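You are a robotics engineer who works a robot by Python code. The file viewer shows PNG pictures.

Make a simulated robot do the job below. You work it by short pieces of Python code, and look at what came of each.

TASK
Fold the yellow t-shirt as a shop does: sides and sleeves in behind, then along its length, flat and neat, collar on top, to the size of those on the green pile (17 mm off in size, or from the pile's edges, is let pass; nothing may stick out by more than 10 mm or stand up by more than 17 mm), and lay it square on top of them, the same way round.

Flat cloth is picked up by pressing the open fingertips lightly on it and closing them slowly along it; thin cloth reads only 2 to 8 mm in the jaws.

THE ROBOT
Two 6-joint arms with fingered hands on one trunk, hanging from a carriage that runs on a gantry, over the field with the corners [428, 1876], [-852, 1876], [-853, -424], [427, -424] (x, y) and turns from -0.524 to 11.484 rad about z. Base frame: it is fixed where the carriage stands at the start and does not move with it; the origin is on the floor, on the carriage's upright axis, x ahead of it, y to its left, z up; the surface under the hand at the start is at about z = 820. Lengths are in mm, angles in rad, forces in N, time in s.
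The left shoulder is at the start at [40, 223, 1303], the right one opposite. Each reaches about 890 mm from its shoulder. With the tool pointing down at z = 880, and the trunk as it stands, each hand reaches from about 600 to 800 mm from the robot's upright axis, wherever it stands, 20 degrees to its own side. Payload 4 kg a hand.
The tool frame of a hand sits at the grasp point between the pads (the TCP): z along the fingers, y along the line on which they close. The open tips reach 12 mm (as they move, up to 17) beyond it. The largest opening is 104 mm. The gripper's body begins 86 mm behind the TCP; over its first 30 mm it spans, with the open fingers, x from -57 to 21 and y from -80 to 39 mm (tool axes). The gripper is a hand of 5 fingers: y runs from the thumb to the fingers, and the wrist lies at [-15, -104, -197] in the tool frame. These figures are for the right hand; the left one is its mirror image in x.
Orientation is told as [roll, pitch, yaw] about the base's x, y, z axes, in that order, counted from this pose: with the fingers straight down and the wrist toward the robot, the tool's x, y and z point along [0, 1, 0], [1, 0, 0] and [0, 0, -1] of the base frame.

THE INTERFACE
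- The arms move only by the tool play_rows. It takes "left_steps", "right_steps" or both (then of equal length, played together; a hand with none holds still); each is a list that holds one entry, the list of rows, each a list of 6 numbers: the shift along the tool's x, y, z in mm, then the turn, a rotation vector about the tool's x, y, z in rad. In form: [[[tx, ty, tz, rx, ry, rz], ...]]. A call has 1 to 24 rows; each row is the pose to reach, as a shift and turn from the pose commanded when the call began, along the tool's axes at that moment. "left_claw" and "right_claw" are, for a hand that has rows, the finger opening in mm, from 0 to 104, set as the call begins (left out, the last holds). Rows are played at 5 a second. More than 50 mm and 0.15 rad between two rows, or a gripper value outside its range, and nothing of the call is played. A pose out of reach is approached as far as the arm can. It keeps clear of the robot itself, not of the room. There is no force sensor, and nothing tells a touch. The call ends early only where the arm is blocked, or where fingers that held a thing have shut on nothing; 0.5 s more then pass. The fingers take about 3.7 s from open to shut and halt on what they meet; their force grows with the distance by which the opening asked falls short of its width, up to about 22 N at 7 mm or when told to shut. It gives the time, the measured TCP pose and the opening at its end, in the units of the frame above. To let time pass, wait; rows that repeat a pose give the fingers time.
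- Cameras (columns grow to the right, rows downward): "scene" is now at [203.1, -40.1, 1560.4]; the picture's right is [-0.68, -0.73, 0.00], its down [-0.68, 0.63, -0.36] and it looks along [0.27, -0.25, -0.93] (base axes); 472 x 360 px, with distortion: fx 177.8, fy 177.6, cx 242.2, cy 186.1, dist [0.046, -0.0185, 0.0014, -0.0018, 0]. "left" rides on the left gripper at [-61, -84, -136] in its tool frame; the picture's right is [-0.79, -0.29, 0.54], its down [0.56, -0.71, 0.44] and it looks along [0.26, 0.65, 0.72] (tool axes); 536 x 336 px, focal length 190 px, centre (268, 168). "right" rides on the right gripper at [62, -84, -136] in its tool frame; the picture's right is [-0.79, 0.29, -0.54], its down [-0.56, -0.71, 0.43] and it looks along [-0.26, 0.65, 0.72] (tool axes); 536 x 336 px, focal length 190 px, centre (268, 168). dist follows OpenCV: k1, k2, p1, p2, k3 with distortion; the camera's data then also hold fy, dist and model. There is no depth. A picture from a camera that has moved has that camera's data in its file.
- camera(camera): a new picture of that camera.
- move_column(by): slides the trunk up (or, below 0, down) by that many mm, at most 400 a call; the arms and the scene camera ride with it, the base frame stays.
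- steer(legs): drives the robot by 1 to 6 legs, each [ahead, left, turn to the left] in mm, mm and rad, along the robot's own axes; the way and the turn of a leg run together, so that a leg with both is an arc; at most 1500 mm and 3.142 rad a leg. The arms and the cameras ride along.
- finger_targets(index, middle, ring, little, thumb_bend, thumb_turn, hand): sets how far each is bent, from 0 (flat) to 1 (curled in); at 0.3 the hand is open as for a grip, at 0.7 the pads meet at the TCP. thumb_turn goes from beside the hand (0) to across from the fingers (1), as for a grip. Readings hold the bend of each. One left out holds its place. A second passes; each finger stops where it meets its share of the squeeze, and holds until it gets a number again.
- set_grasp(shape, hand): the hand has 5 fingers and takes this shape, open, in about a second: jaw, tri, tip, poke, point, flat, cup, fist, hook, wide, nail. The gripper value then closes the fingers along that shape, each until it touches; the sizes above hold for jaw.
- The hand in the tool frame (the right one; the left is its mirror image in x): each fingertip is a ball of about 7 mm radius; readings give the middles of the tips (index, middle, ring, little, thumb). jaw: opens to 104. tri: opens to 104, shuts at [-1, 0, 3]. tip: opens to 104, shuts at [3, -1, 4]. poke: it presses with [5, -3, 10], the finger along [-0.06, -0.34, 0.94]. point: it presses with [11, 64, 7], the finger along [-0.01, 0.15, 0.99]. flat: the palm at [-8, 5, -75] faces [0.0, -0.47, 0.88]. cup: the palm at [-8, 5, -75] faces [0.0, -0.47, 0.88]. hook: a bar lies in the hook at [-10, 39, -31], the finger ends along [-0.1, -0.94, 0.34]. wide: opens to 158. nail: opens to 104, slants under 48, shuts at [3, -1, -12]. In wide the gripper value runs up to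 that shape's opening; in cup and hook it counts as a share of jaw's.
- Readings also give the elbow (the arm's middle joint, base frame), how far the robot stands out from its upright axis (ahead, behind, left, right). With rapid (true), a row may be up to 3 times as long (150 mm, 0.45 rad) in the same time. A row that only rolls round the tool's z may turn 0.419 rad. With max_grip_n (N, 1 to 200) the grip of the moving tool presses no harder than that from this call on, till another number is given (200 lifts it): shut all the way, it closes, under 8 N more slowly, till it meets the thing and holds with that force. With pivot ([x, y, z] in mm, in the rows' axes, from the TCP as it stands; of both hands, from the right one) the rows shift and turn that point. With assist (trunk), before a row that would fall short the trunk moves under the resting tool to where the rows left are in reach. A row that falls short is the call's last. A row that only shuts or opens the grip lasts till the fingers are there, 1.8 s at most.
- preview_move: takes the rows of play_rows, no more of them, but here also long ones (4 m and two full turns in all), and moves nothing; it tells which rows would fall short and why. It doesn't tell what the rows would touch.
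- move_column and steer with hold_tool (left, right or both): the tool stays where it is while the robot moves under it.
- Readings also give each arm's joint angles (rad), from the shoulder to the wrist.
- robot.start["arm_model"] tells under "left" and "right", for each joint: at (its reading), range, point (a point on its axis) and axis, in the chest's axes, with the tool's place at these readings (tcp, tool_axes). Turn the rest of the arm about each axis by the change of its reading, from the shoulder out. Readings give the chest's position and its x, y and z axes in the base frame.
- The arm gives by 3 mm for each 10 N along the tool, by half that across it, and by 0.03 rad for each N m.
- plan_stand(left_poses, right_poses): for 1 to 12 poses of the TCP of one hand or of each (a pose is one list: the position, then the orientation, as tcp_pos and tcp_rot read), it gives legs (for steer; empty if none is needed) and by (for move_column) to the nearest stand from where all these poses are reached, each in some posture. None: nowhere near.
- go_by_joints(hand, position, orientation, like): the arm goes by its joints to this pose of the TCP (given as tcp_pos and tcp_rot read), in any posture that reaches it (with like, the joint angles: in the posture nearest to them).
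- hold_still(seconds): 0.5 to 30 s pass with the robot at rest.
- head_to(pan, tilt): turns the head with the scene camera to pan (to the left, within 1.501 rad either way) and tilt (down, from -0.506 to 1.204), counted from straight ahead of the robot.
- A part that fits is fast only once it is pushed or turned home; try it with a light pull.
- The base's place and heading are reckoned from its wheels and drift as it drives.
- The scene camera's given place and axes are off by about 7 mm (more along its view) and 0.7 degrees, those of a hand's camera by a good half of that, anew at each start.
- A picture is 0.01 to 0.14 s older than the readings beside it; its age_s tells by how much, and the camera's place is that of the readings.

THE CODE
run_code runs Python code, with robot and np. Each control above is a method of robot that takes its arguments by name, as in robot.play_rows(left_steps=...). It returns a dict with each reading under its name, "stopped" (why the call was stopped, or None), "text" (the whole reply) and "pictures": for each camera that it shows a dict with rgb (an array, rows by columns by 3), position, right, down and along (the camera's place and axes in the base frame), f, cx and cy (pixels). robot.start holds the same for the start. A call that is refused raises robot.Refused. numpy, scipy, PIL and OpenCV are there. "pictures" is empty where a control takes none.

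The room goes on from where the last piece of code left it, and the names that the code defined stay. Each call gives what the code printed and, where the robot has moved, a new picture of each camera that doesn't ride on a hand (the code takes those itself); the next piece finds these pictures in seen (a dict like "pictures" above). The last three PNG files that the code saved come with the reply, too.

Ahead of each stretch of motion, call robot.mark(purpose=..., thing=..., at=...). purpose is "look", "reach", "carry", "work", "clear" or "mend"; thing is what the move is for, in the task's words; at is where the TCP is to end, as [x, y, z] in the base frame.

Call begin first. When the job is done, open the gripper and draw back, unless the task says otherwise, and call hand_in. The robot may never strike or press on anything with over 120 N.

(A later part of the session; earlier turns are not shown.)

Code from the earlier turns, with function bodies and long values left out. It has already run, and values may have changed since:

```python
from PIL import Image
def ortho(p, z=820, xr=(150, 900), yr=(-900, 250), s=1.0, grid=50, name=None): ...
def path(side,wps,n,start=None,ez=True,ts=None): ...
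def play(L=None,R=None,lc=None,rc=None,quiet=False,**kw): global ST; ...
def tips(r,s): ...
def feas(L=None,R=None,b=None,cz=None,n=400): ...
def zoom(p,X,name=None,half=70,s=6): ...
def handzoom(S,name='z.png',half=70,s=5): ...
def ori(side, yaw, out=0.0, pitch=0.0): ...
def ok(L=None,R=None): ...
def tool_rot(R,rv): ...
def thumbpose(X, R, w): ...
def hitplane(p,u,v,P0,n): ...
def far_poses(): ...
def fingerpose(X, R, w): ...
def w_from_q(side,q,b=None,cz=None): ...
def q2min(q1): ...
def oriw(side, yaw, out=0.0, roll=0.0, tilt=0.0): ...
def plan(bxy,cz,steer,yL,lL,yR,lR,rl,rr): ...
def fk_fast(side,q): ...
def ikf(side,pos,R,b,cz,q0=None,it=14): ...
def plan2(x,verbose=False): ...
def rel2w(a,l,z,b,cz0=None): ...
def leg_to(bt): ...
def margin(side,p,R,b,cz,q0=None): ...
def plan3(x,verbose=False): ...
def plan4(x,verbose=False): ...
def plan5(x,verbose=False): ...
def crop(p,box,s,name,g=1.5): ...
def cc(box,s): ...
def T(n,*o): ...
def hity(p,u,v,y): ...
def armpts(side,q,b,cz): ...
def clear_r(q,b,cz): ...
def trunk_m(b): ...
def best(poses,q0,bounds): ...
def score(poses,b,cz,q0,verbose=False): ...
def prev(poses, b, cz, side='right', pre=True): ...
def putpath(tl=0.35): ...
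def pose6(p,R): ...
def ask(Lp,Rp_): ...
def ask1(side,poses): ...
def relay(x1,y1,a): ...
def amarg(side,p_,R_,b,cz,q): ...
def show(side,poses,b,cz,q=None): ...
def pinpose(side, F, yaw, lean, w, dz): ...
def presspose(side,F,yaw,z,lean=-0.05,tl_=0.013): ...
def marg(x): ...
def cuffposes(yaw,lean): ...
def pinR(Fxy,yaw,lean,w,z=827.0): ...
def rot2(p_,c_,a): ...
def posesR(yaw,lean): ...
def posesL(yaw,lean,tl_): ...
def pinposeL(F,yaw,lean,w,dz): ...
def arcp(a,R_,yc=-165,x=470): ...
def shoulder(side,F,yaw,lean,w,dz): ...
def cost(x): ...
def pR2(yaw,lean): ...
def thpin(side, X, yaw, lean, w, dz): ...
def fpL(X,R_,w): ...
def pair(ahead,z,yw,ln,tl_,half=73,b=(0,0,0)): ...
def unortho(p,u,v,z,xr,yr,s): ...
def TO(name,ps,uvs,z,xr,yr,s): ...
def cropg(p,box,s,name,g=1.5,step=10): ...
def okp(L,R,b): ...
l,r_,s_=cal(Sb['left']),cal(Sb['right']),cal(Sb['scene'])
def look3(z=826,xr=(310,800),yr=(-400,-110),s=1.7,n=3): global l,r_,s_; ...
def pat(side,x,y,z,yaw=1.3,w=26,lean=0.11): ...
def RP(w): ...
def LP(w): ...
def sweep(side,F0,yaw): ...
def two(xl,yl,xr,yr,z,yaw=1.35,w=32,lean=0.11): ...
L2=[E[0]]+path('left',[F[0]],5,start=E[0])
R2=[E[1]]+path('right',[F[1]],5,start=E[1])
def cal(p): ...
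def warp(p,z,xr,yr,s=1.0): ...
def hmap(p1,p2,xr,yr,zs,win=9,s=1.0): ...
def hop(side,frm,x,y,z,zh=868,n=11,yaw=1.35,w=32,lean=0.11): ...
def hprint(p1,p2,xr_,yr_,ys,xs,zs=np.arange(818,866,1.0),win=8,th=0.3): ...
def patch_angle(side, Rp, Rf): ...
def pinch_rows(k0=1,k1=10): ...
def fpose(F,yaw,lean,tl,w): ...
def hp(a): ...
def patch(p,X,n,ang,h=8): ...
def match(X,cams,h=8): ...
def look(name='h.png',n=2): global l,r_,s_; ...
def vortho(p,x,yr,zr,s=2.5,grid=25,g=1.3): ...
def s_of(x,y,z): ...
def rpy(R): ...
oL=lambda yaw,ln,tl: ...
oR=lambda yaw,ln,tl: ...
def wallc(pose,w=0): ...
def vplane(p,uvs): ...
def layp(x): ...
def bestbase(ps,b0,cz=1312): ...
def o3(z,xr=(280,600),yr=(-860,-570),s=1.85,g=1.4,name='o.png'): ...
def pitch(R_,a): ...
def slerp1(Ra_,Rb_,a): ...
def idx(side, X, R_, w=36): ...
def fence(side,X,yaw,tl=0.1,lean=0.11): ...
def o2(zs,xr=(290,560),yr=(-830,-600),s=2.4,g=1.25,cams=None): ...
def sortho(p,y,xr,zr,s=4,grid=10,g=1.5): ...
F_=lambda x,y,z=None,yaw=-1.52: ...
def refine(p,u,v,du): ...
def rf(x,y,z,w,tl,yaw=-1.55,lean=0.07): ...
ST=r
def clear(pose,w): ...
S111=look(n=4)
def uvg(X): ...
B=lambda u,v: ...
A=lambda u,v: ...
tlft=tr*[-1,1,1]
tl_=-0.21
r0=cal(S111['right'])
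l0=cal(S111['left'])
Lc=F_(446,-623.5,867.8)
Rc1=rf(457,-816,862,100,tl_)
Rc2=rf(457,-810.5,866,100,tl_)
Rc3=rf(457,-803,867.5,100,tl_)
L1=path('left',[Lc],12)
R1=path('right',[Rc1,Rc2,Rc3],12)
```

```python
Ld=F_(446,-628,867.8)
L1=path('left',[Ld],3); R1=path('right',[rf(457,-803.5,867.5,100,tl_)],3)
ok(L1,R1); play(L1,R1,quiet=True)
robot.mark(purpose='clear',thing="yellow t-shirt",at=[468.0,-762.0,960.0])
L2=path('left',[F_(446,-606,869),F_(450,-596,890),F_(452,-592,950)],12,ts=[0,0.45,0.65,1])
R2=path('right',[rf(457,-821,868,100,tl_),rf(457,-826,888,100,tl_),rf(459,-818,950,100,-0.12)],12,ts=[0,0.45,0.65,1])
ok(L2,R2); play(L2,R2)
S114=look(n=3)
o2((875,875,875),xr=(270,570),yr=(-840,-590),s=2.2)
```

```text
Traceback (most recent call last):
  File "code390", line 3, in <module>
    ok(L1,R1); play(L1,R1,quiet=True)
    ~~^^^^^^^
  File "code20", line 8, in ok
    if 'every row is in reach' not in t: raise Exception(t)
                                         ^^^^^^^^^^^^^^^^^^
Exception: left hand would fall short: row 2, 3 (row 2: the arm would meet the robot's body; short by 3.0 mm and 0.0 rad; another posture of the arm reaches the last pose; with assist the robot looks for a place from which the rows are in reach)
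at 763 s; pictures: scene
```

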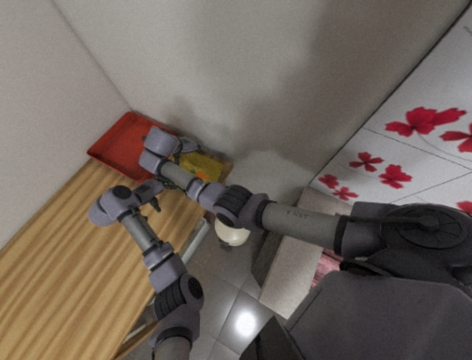

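```python
robot.mark(purpose='clear',thing="yellow t-shirt",at=[468.0,-762.0,960.0])
L2=path('left',[F_(446,-604,869),F_(450,-594,890),F_(452,-590,950)],12,ts=[0,0.45,0.65,1])
R2=path('right',[rf(457,-821,868,100,tl_),rf(457,-826,888,100,tl_),rf(459,-818,950,100,-0.12)],12,ts=[0,0.45,0.65,1])
ok(L2,R2); play(L2,R2)
S114=look(n=3)
o2((875,875,875),xr=(270,570),yr=(-840,-590),s=2.2)
```

```text
t 765.6 stopped None chest [-112.7, -404.2, 1312.2]
  left [439.9, -533.2, 949.0] [-0.068, -0.094, -1.515] err [0.5 0.2 0. ] w 97.1 bend [0.33, 0.31, 0.32, 0.33, 0.33, 0.98]
     tips [[-10.1, 52.0, 4.9], [9.7, 57.9, 3.2], [31.1, 56.8, 1.3], [54.4, 51.9, -15.9], [0.3, -58.5, 2.1]]
  right [467.4, -762.0, 961.8] [0.068, 0.115, -1.548] err [-0.1 -0.2  0.3] w 101.0 bend [0.31, 0.31, 0.32, 0.33, 0.31, 0.98]
     tips [[11.0, 57.0, 4.1], [-10.4, 56.9, 3.5], [-31.5, 57.0, 0.8], [-54.0, 51.5, -17.6], [-0.1, -57.6, 1.6]]
cams [ 387. -447. 1069.] [ 520. -690. 1112.] [  57. -510. 1563.]
at 766 s; pictures: scene, h.png, _t.png, o.png
```

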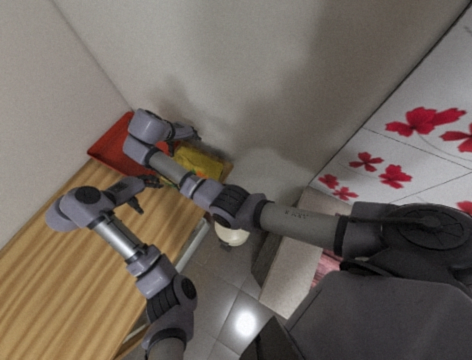

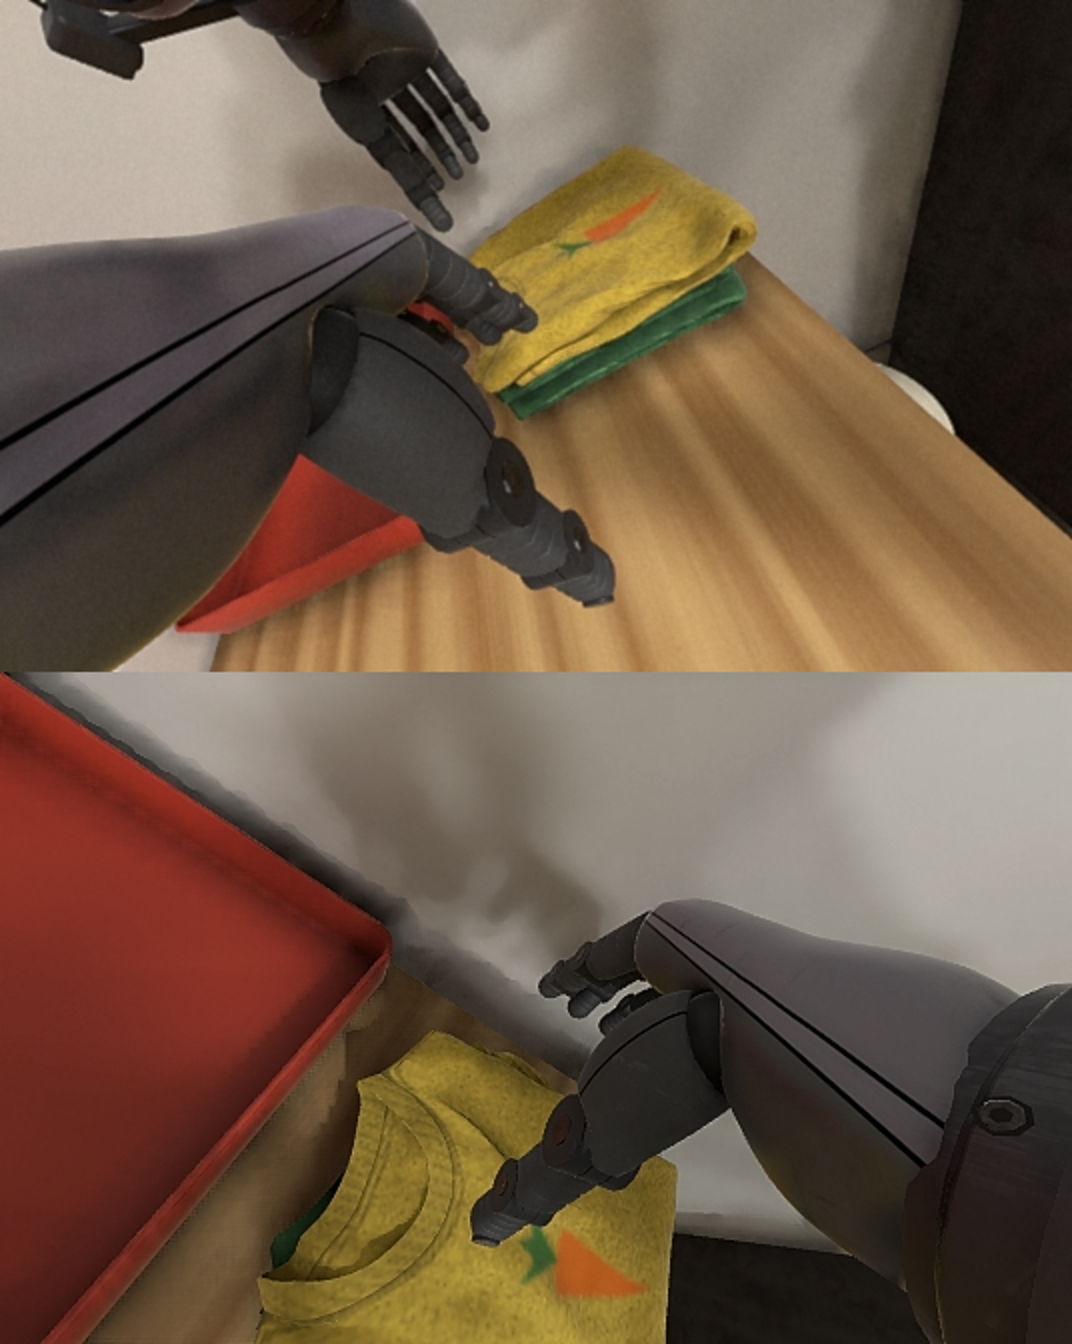

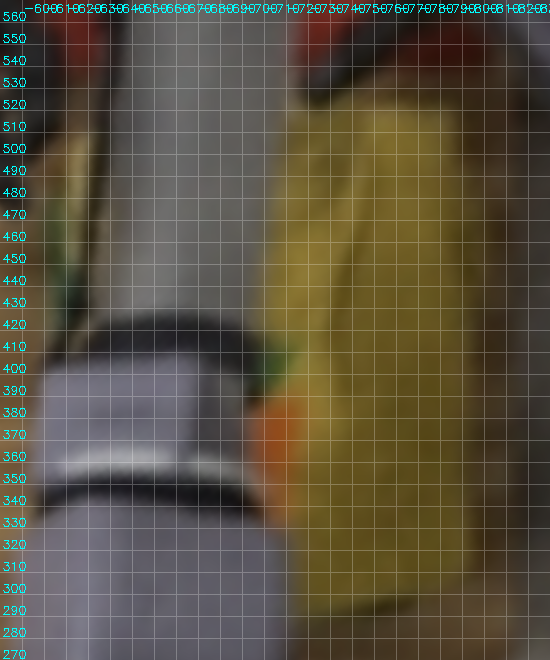

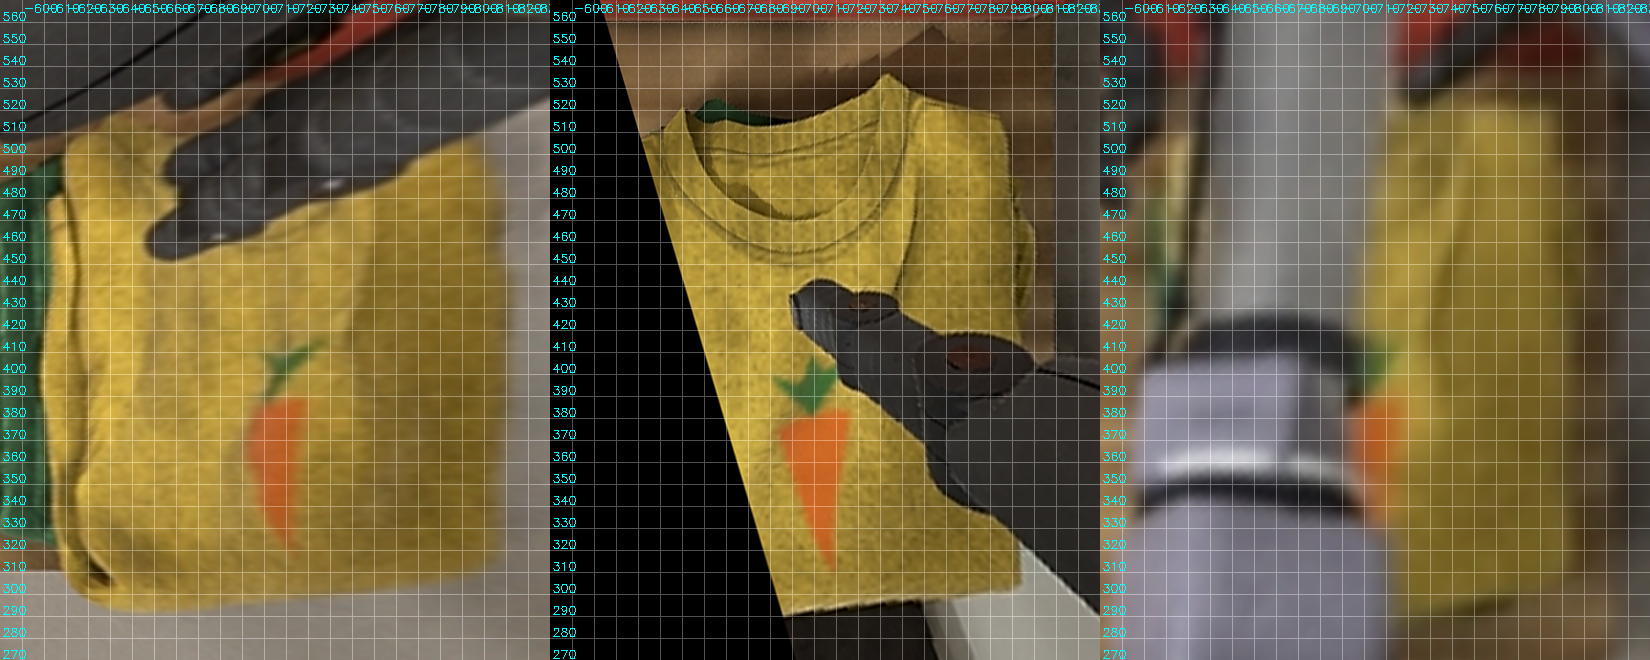

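```python
def o1(p,z,xr,yr,s,name,g=1.6,grid=10):
    ortho(p,z,xr,yr,s,grid,'/tmp/_t.png'); im=np.clip(np.array(Image.open('/tmp/_t.png'))*g,0,255).astype(np.uint8)
    if name: Image.fromarray(im).save(name)
    return im
a=o1(r_,868,(390,550),(-830,-740),6,None,g=2.0); b=o1(r0,868,(390,550),(-830,-740),6,None,g=2.0)
Image.fromarray(np.hstack([a,b])).save('a.png')
a=o1(l,863,(280,530),(-660,-590),5,None,g=1.3); b=o1(l0,863,(280,530),(-660,-590),5,None,g=1.3)
Image.fromarray(np.hstack([a,b])).save('b.png')
```

```text
at 766 s; pictures: a.png, _t.png, b.png
```

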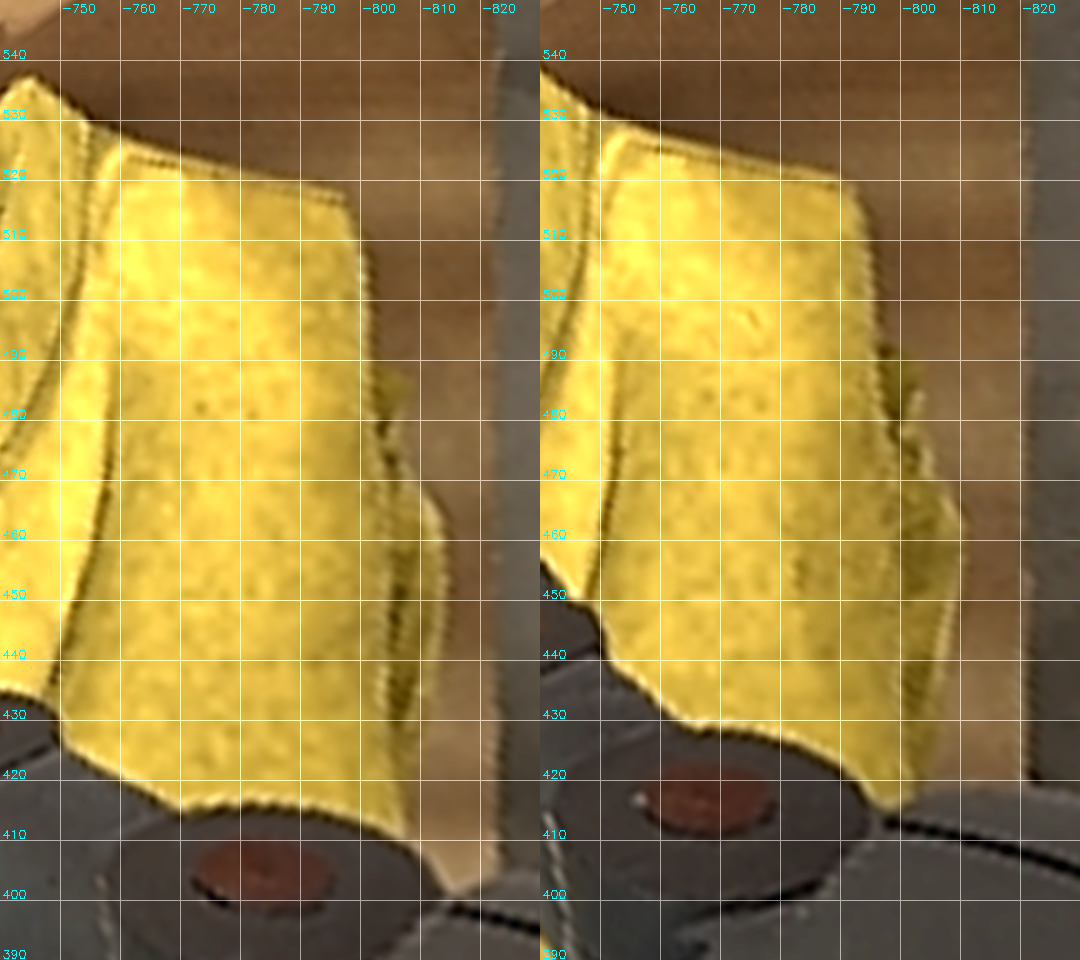

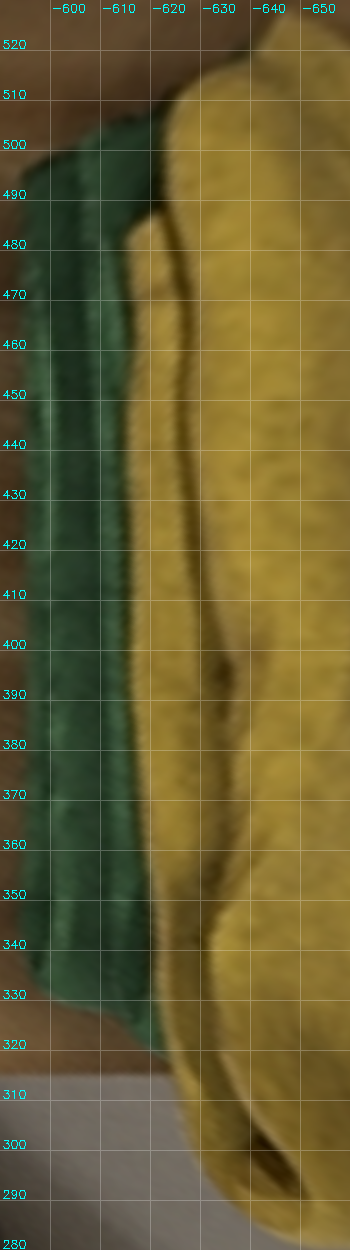

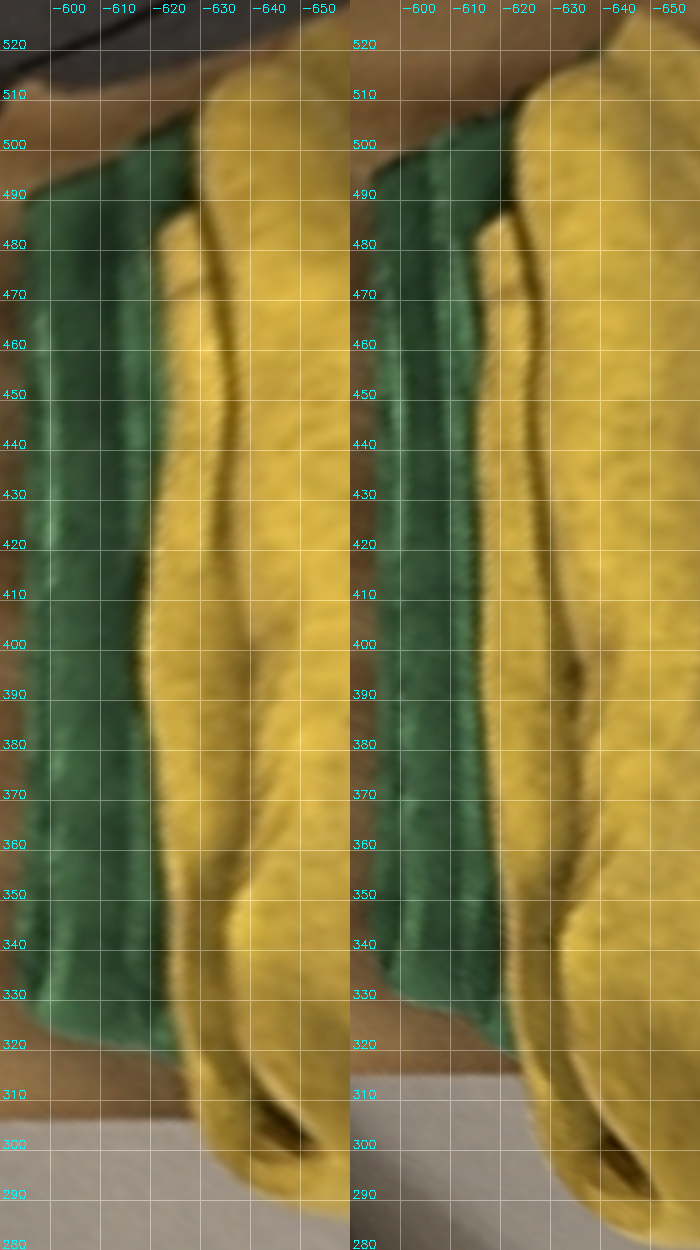

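```python
Rw=[rf(448,-815,905,100,tl_),rf(448,-812,881,100,tl_),rf(448,-804,872,100,tl_),rf(448,-780,871.5,100,tl_)]
for x,yaw,tl in [(395,-1.52,0.1),(395,-1.52,0.25),(395,-1.3,0.2),(410,-1.52,0.25),(410,-1.7,0.25),(395,-1.7,0.25)]:
    Ls=fence('left',[x,-610,866],yaw,tl,0.07); La_=fence('left',[x,-600,900],yaw,tl,0.07)
    L1=path('left',[La_,Ls],10)+[Ls]*8; R1=path('right',Rw[:3],10)+path('right',Rw[3:],8,start=Rw[2])
    print(x,yaw,tl,np.round((Ls[0]+tlft@Ls[1].T)[4]),feas(L1,R1)[:260])
```

```text
395 -1.52 0.1 [ 379. -495.  857.] left hand would fall short: row 3, 4, 5, 6, 7, 8, 9, 10, 11, 12, 13, 14, 15, 16, 17, 18 (row 3: the arm would meet the robot's body; short by 16.0 mm and 0.0 rad; another posture of the arm reaches the last pose; with assist the robot looks for a place from wh
395 -1.52 0.25 [ 379. -498.  840.] left hand would fall short: row 3, 4, 5, 6, 7, 8, 9, 10, 11, 12, 13, 14, 15, 16, 17, 18 (row 3: the arm would meet the robot's body; short by 11.0 mm and 0.017 rad; another posture of the arm reaches the last pose; with assist the robot looks for a place from 
395 -1.3 0.2 [ 355. -503.  846.] left hand would fall short: row 2, 3, 4, 5, 6, 7, 8, 9, 10, 11, 12, 13, 14, 15, 16, 17, 18 (row 2: the arm would meet the robot's body; short by 8.0 mm and 0.017 rad; another posture of the arm reaches the last pose; with assist the robot looks for a place fro
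410 -1.52 0.25 [ 394. -498.  840.] left hand would fall short: row 4, 5, 6, 7, 8, 9, 10, 11, 12, 13, 14, 15, 16, 17, 18 (row 4: the arm would meet the robot's body; short by 14.0 mm and 0.035 rad; another posture of the arm reaches the last pose; with assist the robot looks for a place from whi
410 -1.7 0.25 [ 415. -497.  840.] every row is in reach
395 -1.7 0.25 [ 400. -497.  840.] every row is in reach
at 766 s; pictures: scene
```

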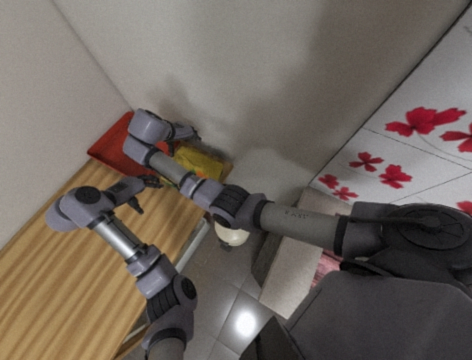

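```python
FL=lambda x,y,z: fence('left',[x,y,z],-1.7,0.25,0.07)
Ls=FL(390,-615,865.5)
L1=path('left',[FL(392,-600,895),FL(390,-604,867),Ls],14,ts=[0,0.45,0.75,1]); R1=path('right',Rw[:3],14,ts=[0,0.45,0.7,1])
R2=path('right',Rw[3:],9,start=Rw[2])
ok(L1+[Ls]*9,R1+R2)
robot.mark(purpose='reach',thing="yellow t-shirt's right side flap at the hem",at=[float(v) for v in np.round(Rw[2][0])])
play(L1,R1)
S115=look(n=2)
print(np.round(tips(ST,'left'),1)); print(np.round(tips(ST,'right'),1))
```

```text
t 768.9 stopped None chest [-112.8, -404.2, 1312.2]
  left [388.3, -557.7, 855.9] [-0.073, -0.248, -1.696] err [ 0.6  0.1 -0. ] w 97.1 bend [0.33, 0.31, 0.32, 0.33, 0.33, 0.98]
     tips [[-10.1, 52.0, 4.9], [9.7, 57.9, 3.2], [31.1, 56.8, 1.3], [53.1, 51.5, -16.8], [0.3, -58.5, 2.1]]
  right [456.6, -748.9, 888.3] [0.07, 0.204, -1.548] err [ 0.   0.1 -0.2] w 101.0 bend [0.31, 0.31, 0.32, 0.33, 0.31, 0.98]
     tips [[11.0, 57.0, 4.1], [-9.4, 57.3, 3.5], [-31.5, 57.0, 0.8], [-54.0, 51.5, -17.6], [-0.1, -57.6, 1.6]]
[[ 371.5 -607.4  864.6]
 [ 390.5 -615.5  866.3]
 [ 412.  -617.1  866.4]
 [ 436.2 -610.9  881. ]
 [ 395.5 -502.   839.5]]
[[ 469.1 -803.8  873.5]
 [ 448.7 -804.4  872.6]
 [ 426.5 -804.8  873.8]
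 [ 402.7 -803.4  891.4]
 [ 455.3 -692.2  898.4]]
at 769 s; pictures: scene, h.png
```

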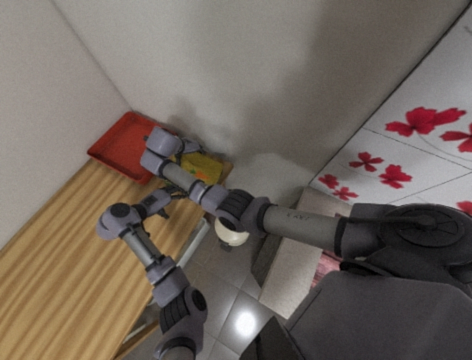

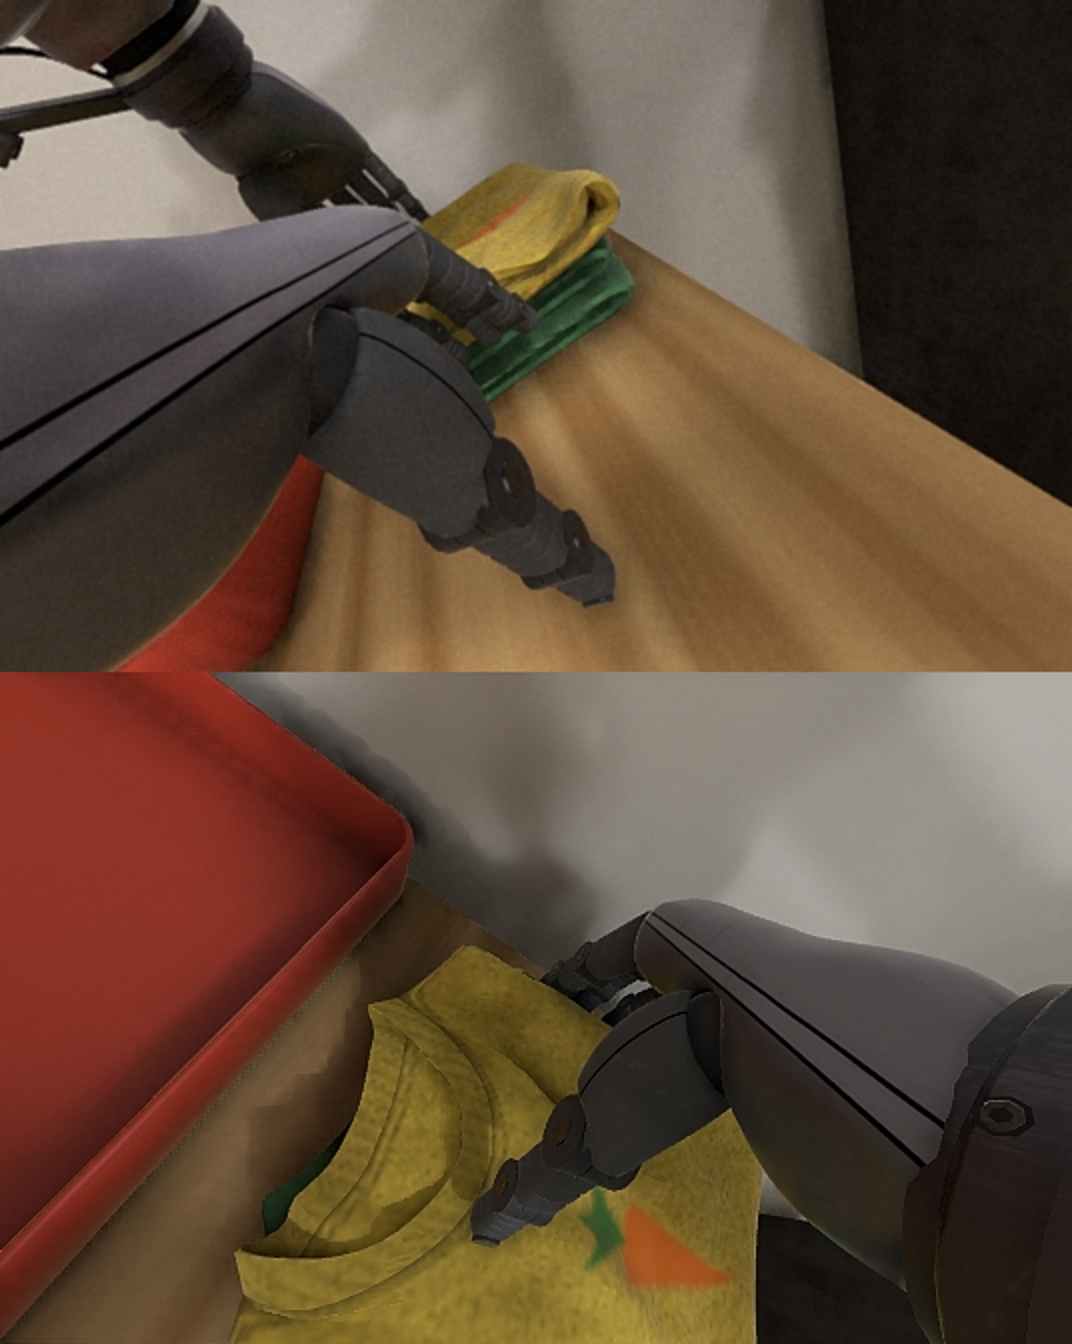

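```python
Rp=rf(448,-802.5,869.3,100,tl_); Rq=rf(448,-781,869.3,100,tl_)
R2=path('right',[Rp,Rq],11,ts=[0,0.25,1])
ok(None,R2)
robot.mark(purpose='work',thing="yellow t-shirt's right side flap at the hem",at=[float(v) for v in np.round(Rq[0])])
play(None,R2)
S116=look(n=2)
print(np.round(tips(ST,'left'),1)); print(np.round(tips(ST,'right'),1))
o1(r_,872,(290,560),(-840,-620),4,'a.png',g=1.7);
```

```text
t 771.6 stopped None chest [-112.8, -404.3, 1312.2]
  left [388.4, -557.7, 856.0] [-0.073, -0.248, -1.696] err [0.7 0.1 0.1] w 97.1 bend [0.33, 0.31, 0.32, 0.33, 0.33, 0.98]
     tips [[-10.1, 52.0, 4.9], [9.7, 57.9, 3.2], [31.1, 56.8, 1.3], [53.1, 51.5, -16.8], [0.3, -58.5, 2.1]]
  right [456.4, -726.8, 885.7] [0.07, 0.203, -1.548] err [-0.2 -0.8 -0.1] w 100.6 bend [0.31, 0.32, 0.31, 0.33, 0.31, 0.98]
     tips [[11.0, 57.0, 4.1], [-9.8, 57.3, 4.8], [-31.5, 57.0, 0.8], [-54.0, 51.5, -17.6], [-0.1, -57.6, 1.6]]
[[ 371.6 -607.4  864.7]
 [ 390.6 -615.5  866.4]
 [ 412.1 -617.1  866.5]
 [ 436.3 -610.9  881.1]
 [ 395.6 -502.   839.6]]
[[ 468.9 -781.7  871. ]
 [ 448.2 -782.   868.8]
 [ 426.3 -782.7  871.3]
 [ 402.5 -781.3  888.8]
 [ 455.1 -670.1  895.7]]
at 772 s; pictures: scene, h.png, _t.png, a.png
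```

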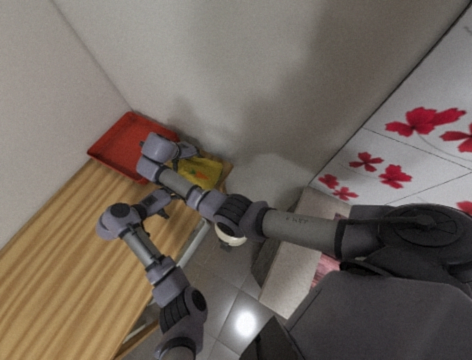

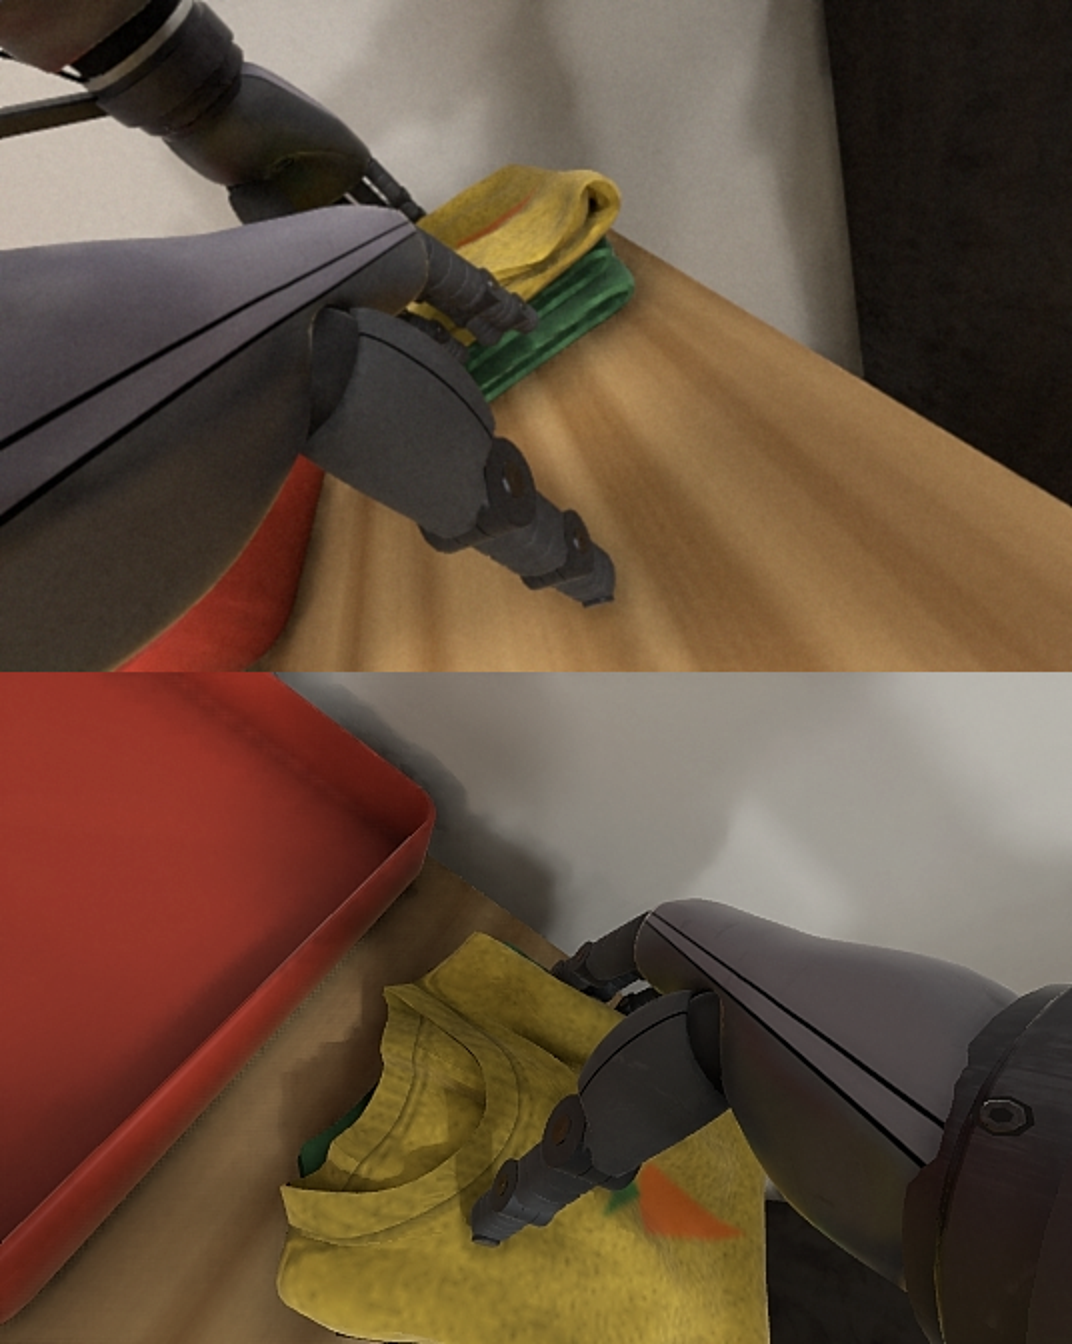

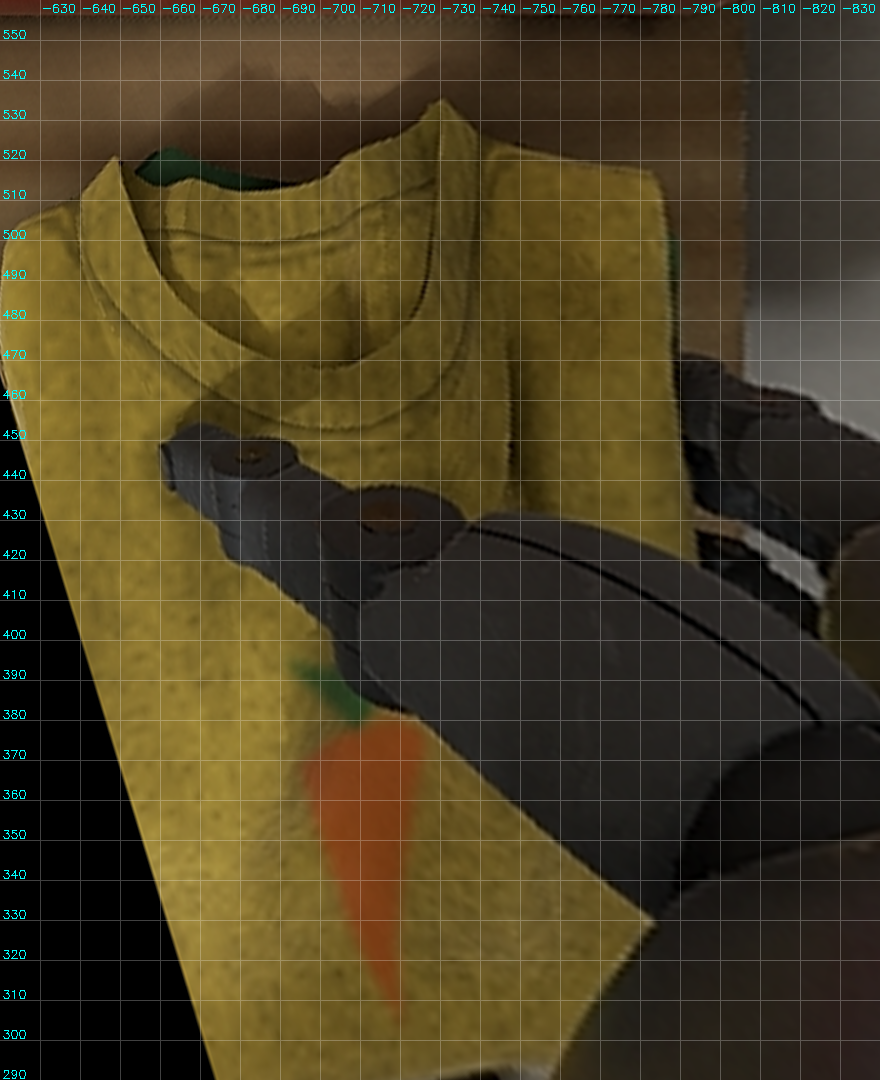

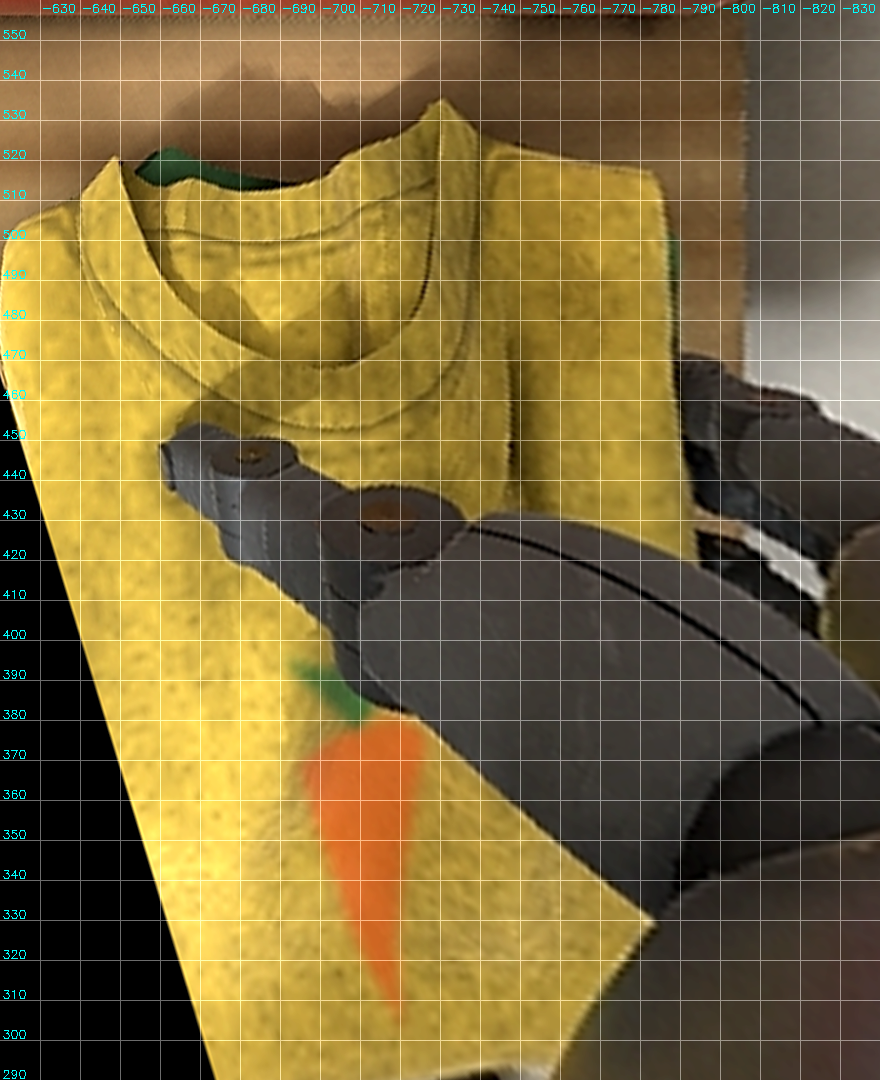

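```python
R2=path('right',[rf(448,-788,875,100,tl_),rf(448,-806,888,100,tl_),rf(452,-818,935,100,-0.14)],12,ts=[0,0.3,0.6,1])
ok(None,R2)
robot.mark(purpose='clear',thing="yellow t-shirt",at=[float(v) for v in np.round(R2[-1][0])])
play(None,R2)
S117=look(n=3)
o1(r_,870,(290,560),(-840,-620),4,'a.png',g=1.7);
```

```text
t 774.6 stopped None chest [-112.9, -404.2, 1312.2]
  left [388.1, -557.6, 855.9] [-0.073, -0.248, -1.696] err [ 0.4  0.2 -0. ] w 97.1 bend [0.33, 0.31, 0.32, 0.33, 0.33, 0.98]
     tips [[-10.1, 52.0, 4.9], [9.7, 57.9, 3.2], [31.1, 56.8, 1.3], [53.1, 51.5, -16.8], [0.3, -58.5, 2.1]]
  right [460.1, -763.2, 947.6] [0.072, 0.14, -1.548] err [-0.4 -1.2  0. ] w 100.2 bend [0.31, 0.32, 0.31, 0.33, 0.31, 0.98]
     tips [[11.0, 57.0, 4.1], [-9.8, 57.3, 4.8], [-31.5, 57.0, 0.8], [-54.0, 51.5, -17.6], [-0.1, -57.6, 1.6]]
at 775 s; pictures: scene, h.png, _t.png, a.png
```

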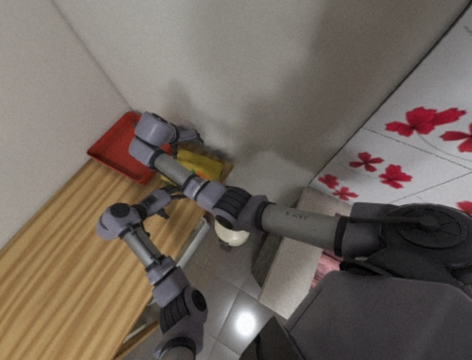

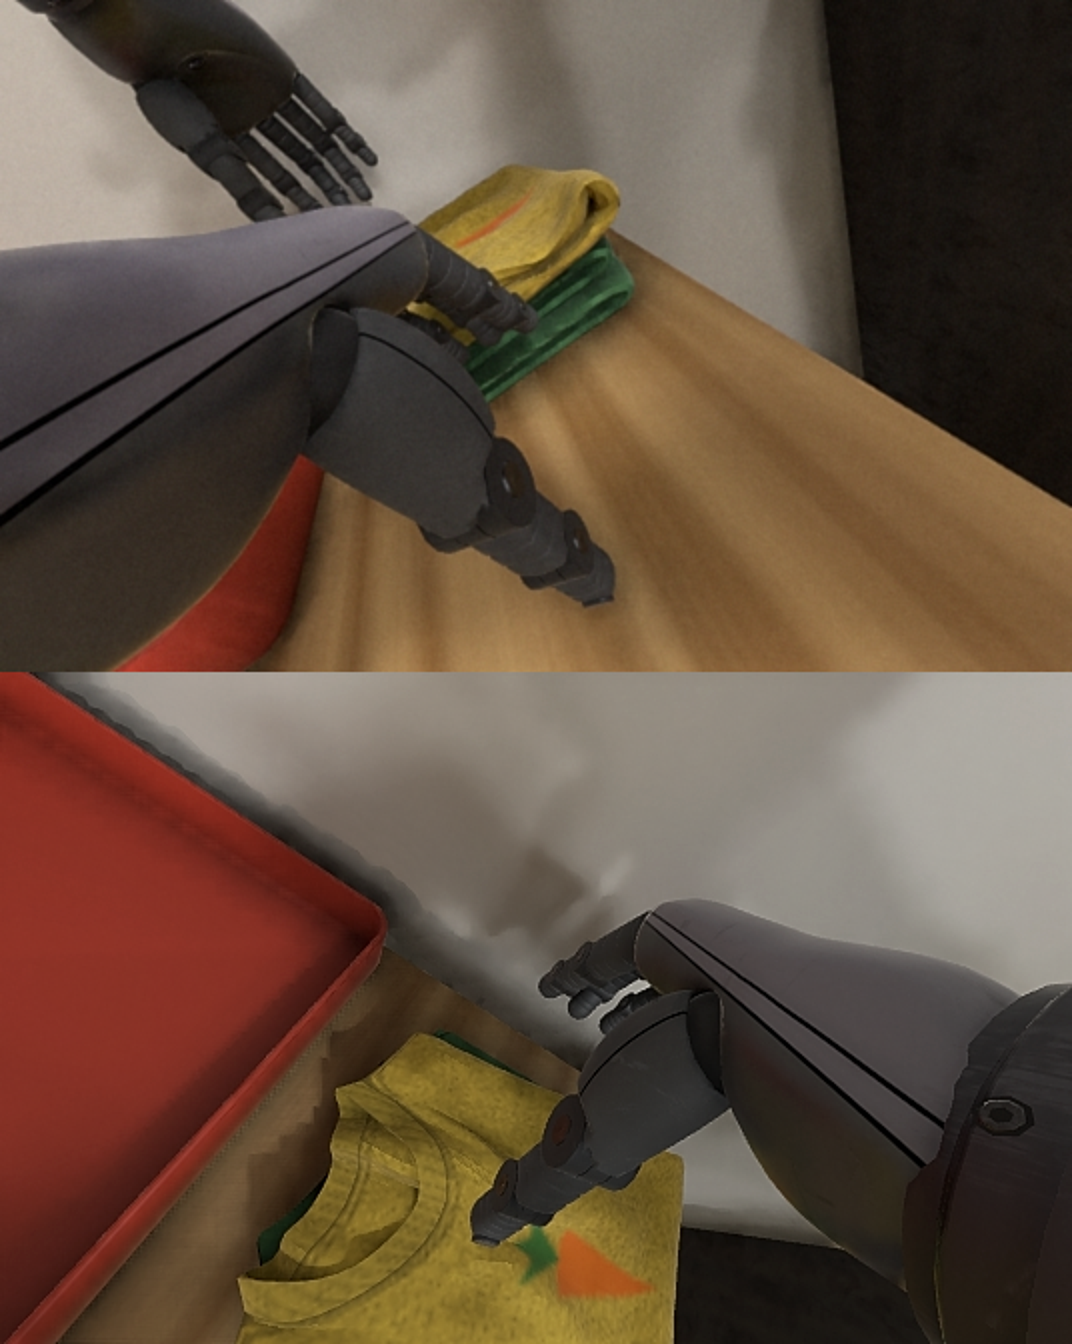

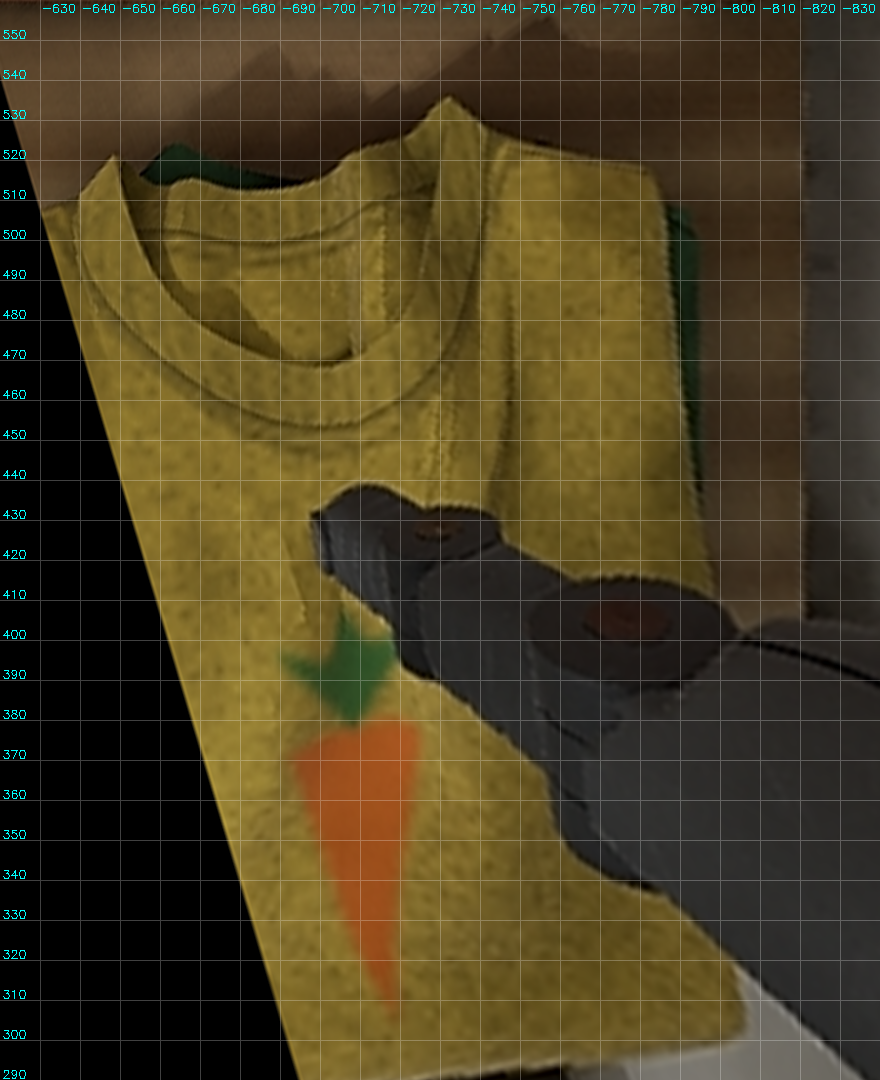

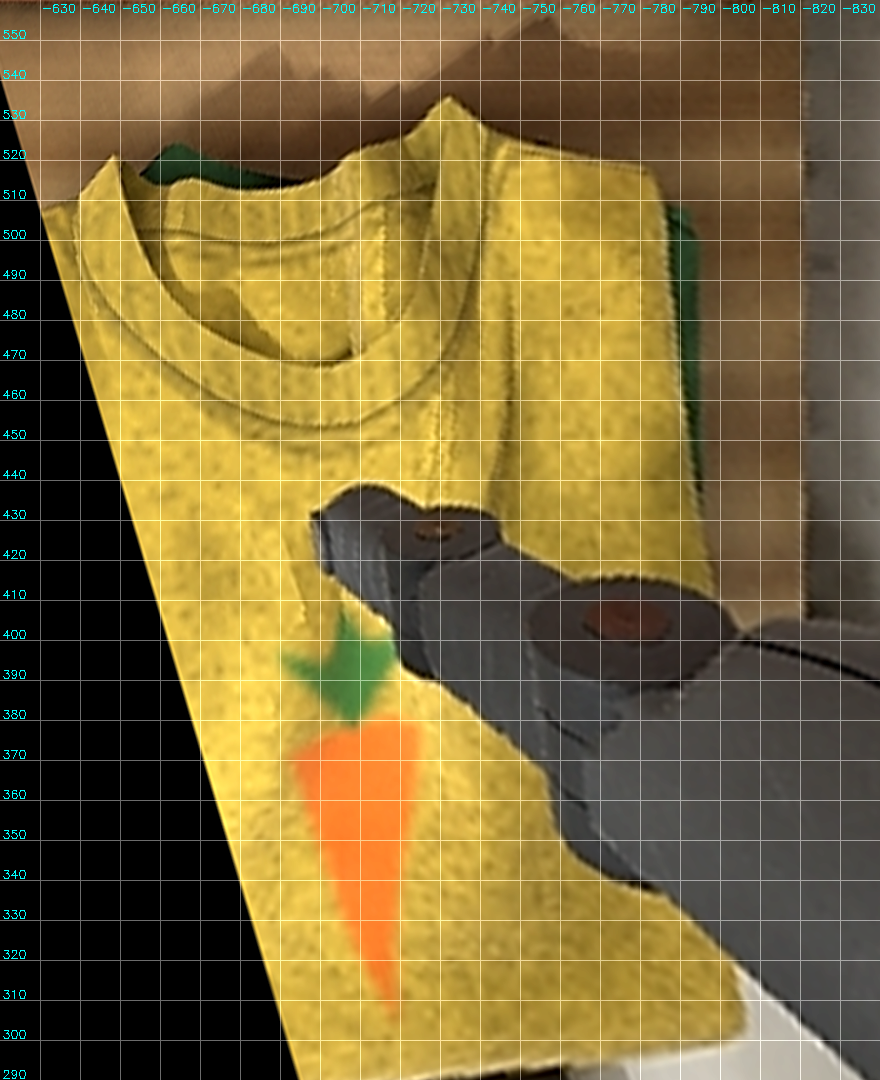

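```python
L2=path('left',[FL(391,-600,868),FL(400,-590,895),F_(470,-575,960,yaw=-1.5)],11,ts=[0,0.25,0.45,1])
ok(L2,None)
robot.mark(purpose='clear',thing="yellow t-shirt",at=[float(v) for v in np.round(L2[-1][0])])
play(L2,None)
S118=look(n=4)
o2((875,875,875),xr=(270,570),yr=(-840,-590),s=2.2)
im=np.clip(S118['left']['rgb'][50:230,220:440]*1.3,0,255).astype(np.uint8)
Image.fromarray(im).resize((220*6,180*6),Image.BICUBIC).save('a.png')
hprint(l,r_,(290,540),(-810,-620),range(-650,-810,-15),range(520,295,-15),zs=np.arange(860,905,1.0))
```

```text
t 777.3 stopped None chest [-112.9, -404.2, 1312.2]
  left [456.2, -518.1, 959.1] [-0.072, -0.099, -1.497] err [-0.1  0.5  0.1] w 97.1 bend [0.33, 0.31, 0.32, 0.33, 0.33, 0.98]
     tips [[-10.1, 52.0, 4.9], [9.7, 57.9, 3.2], [31.1, 56.8, 1.3], [53.1, 51.5, -16.8], [0.3, -58.5, 2.1]]
  right [460.1, -762.7, 947.4] [0.072, 0.14, -1.548] err [-0.4 -0.7 -0.2] w 100.2 bend [0.31, 0.32, 0.31, 0.33, 0.31, 0.98]
     tips [[11.0, 57.0, 4.1], [-9.8, 57.3, 4.8], [-31.5, 57.0, 0.8], [-54.0, 51.5, -17.6], [-0.1, -57.6, 1.6]]
cams [ 402. -432. 1078.] [ 513. -694. 1099.] [  57. -510. 1563.]
x\y   -650  -665  -680  -695  -710  -725  -740  -755  -770  -785  -800
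 520     .   870     .     .     .     .     .     .     .     .     .
 505     .     .     .     .     .     .     .     .     .     .     .
 490   861     .     .     .     .     .     .     .     .     .     .
 475   861     .     .     .     .     .     .     .     .     .     .
 460   860     .   885     .     .     .   881   882     .     .     .
 445   887     .     .   882   883     .     .     .     .   890   890
 430   881   894     .   882   883   904     .     .     .     .     .
 415     .     .     .     .   903   904     .     .     .   879     .
 400     .   890     .     .   869     .     .     .     .     .     .
 385     .   881     .     .     .     .     .     .     .     .     .
 370     .   881   881     .     .     .     .   880     .     .     .
 355     .     .   889     .     .     .     .     .   892     .     .
 340     .     .   868     .     .     .     .     .     .     .     .
 325     .     .     .     .     .     .     .     .     .     .   870
 310     .     .     .     .   887   883   860     .     .     .     .
at 777 s; pictures: scene, _t.png, o.png, a.png
```

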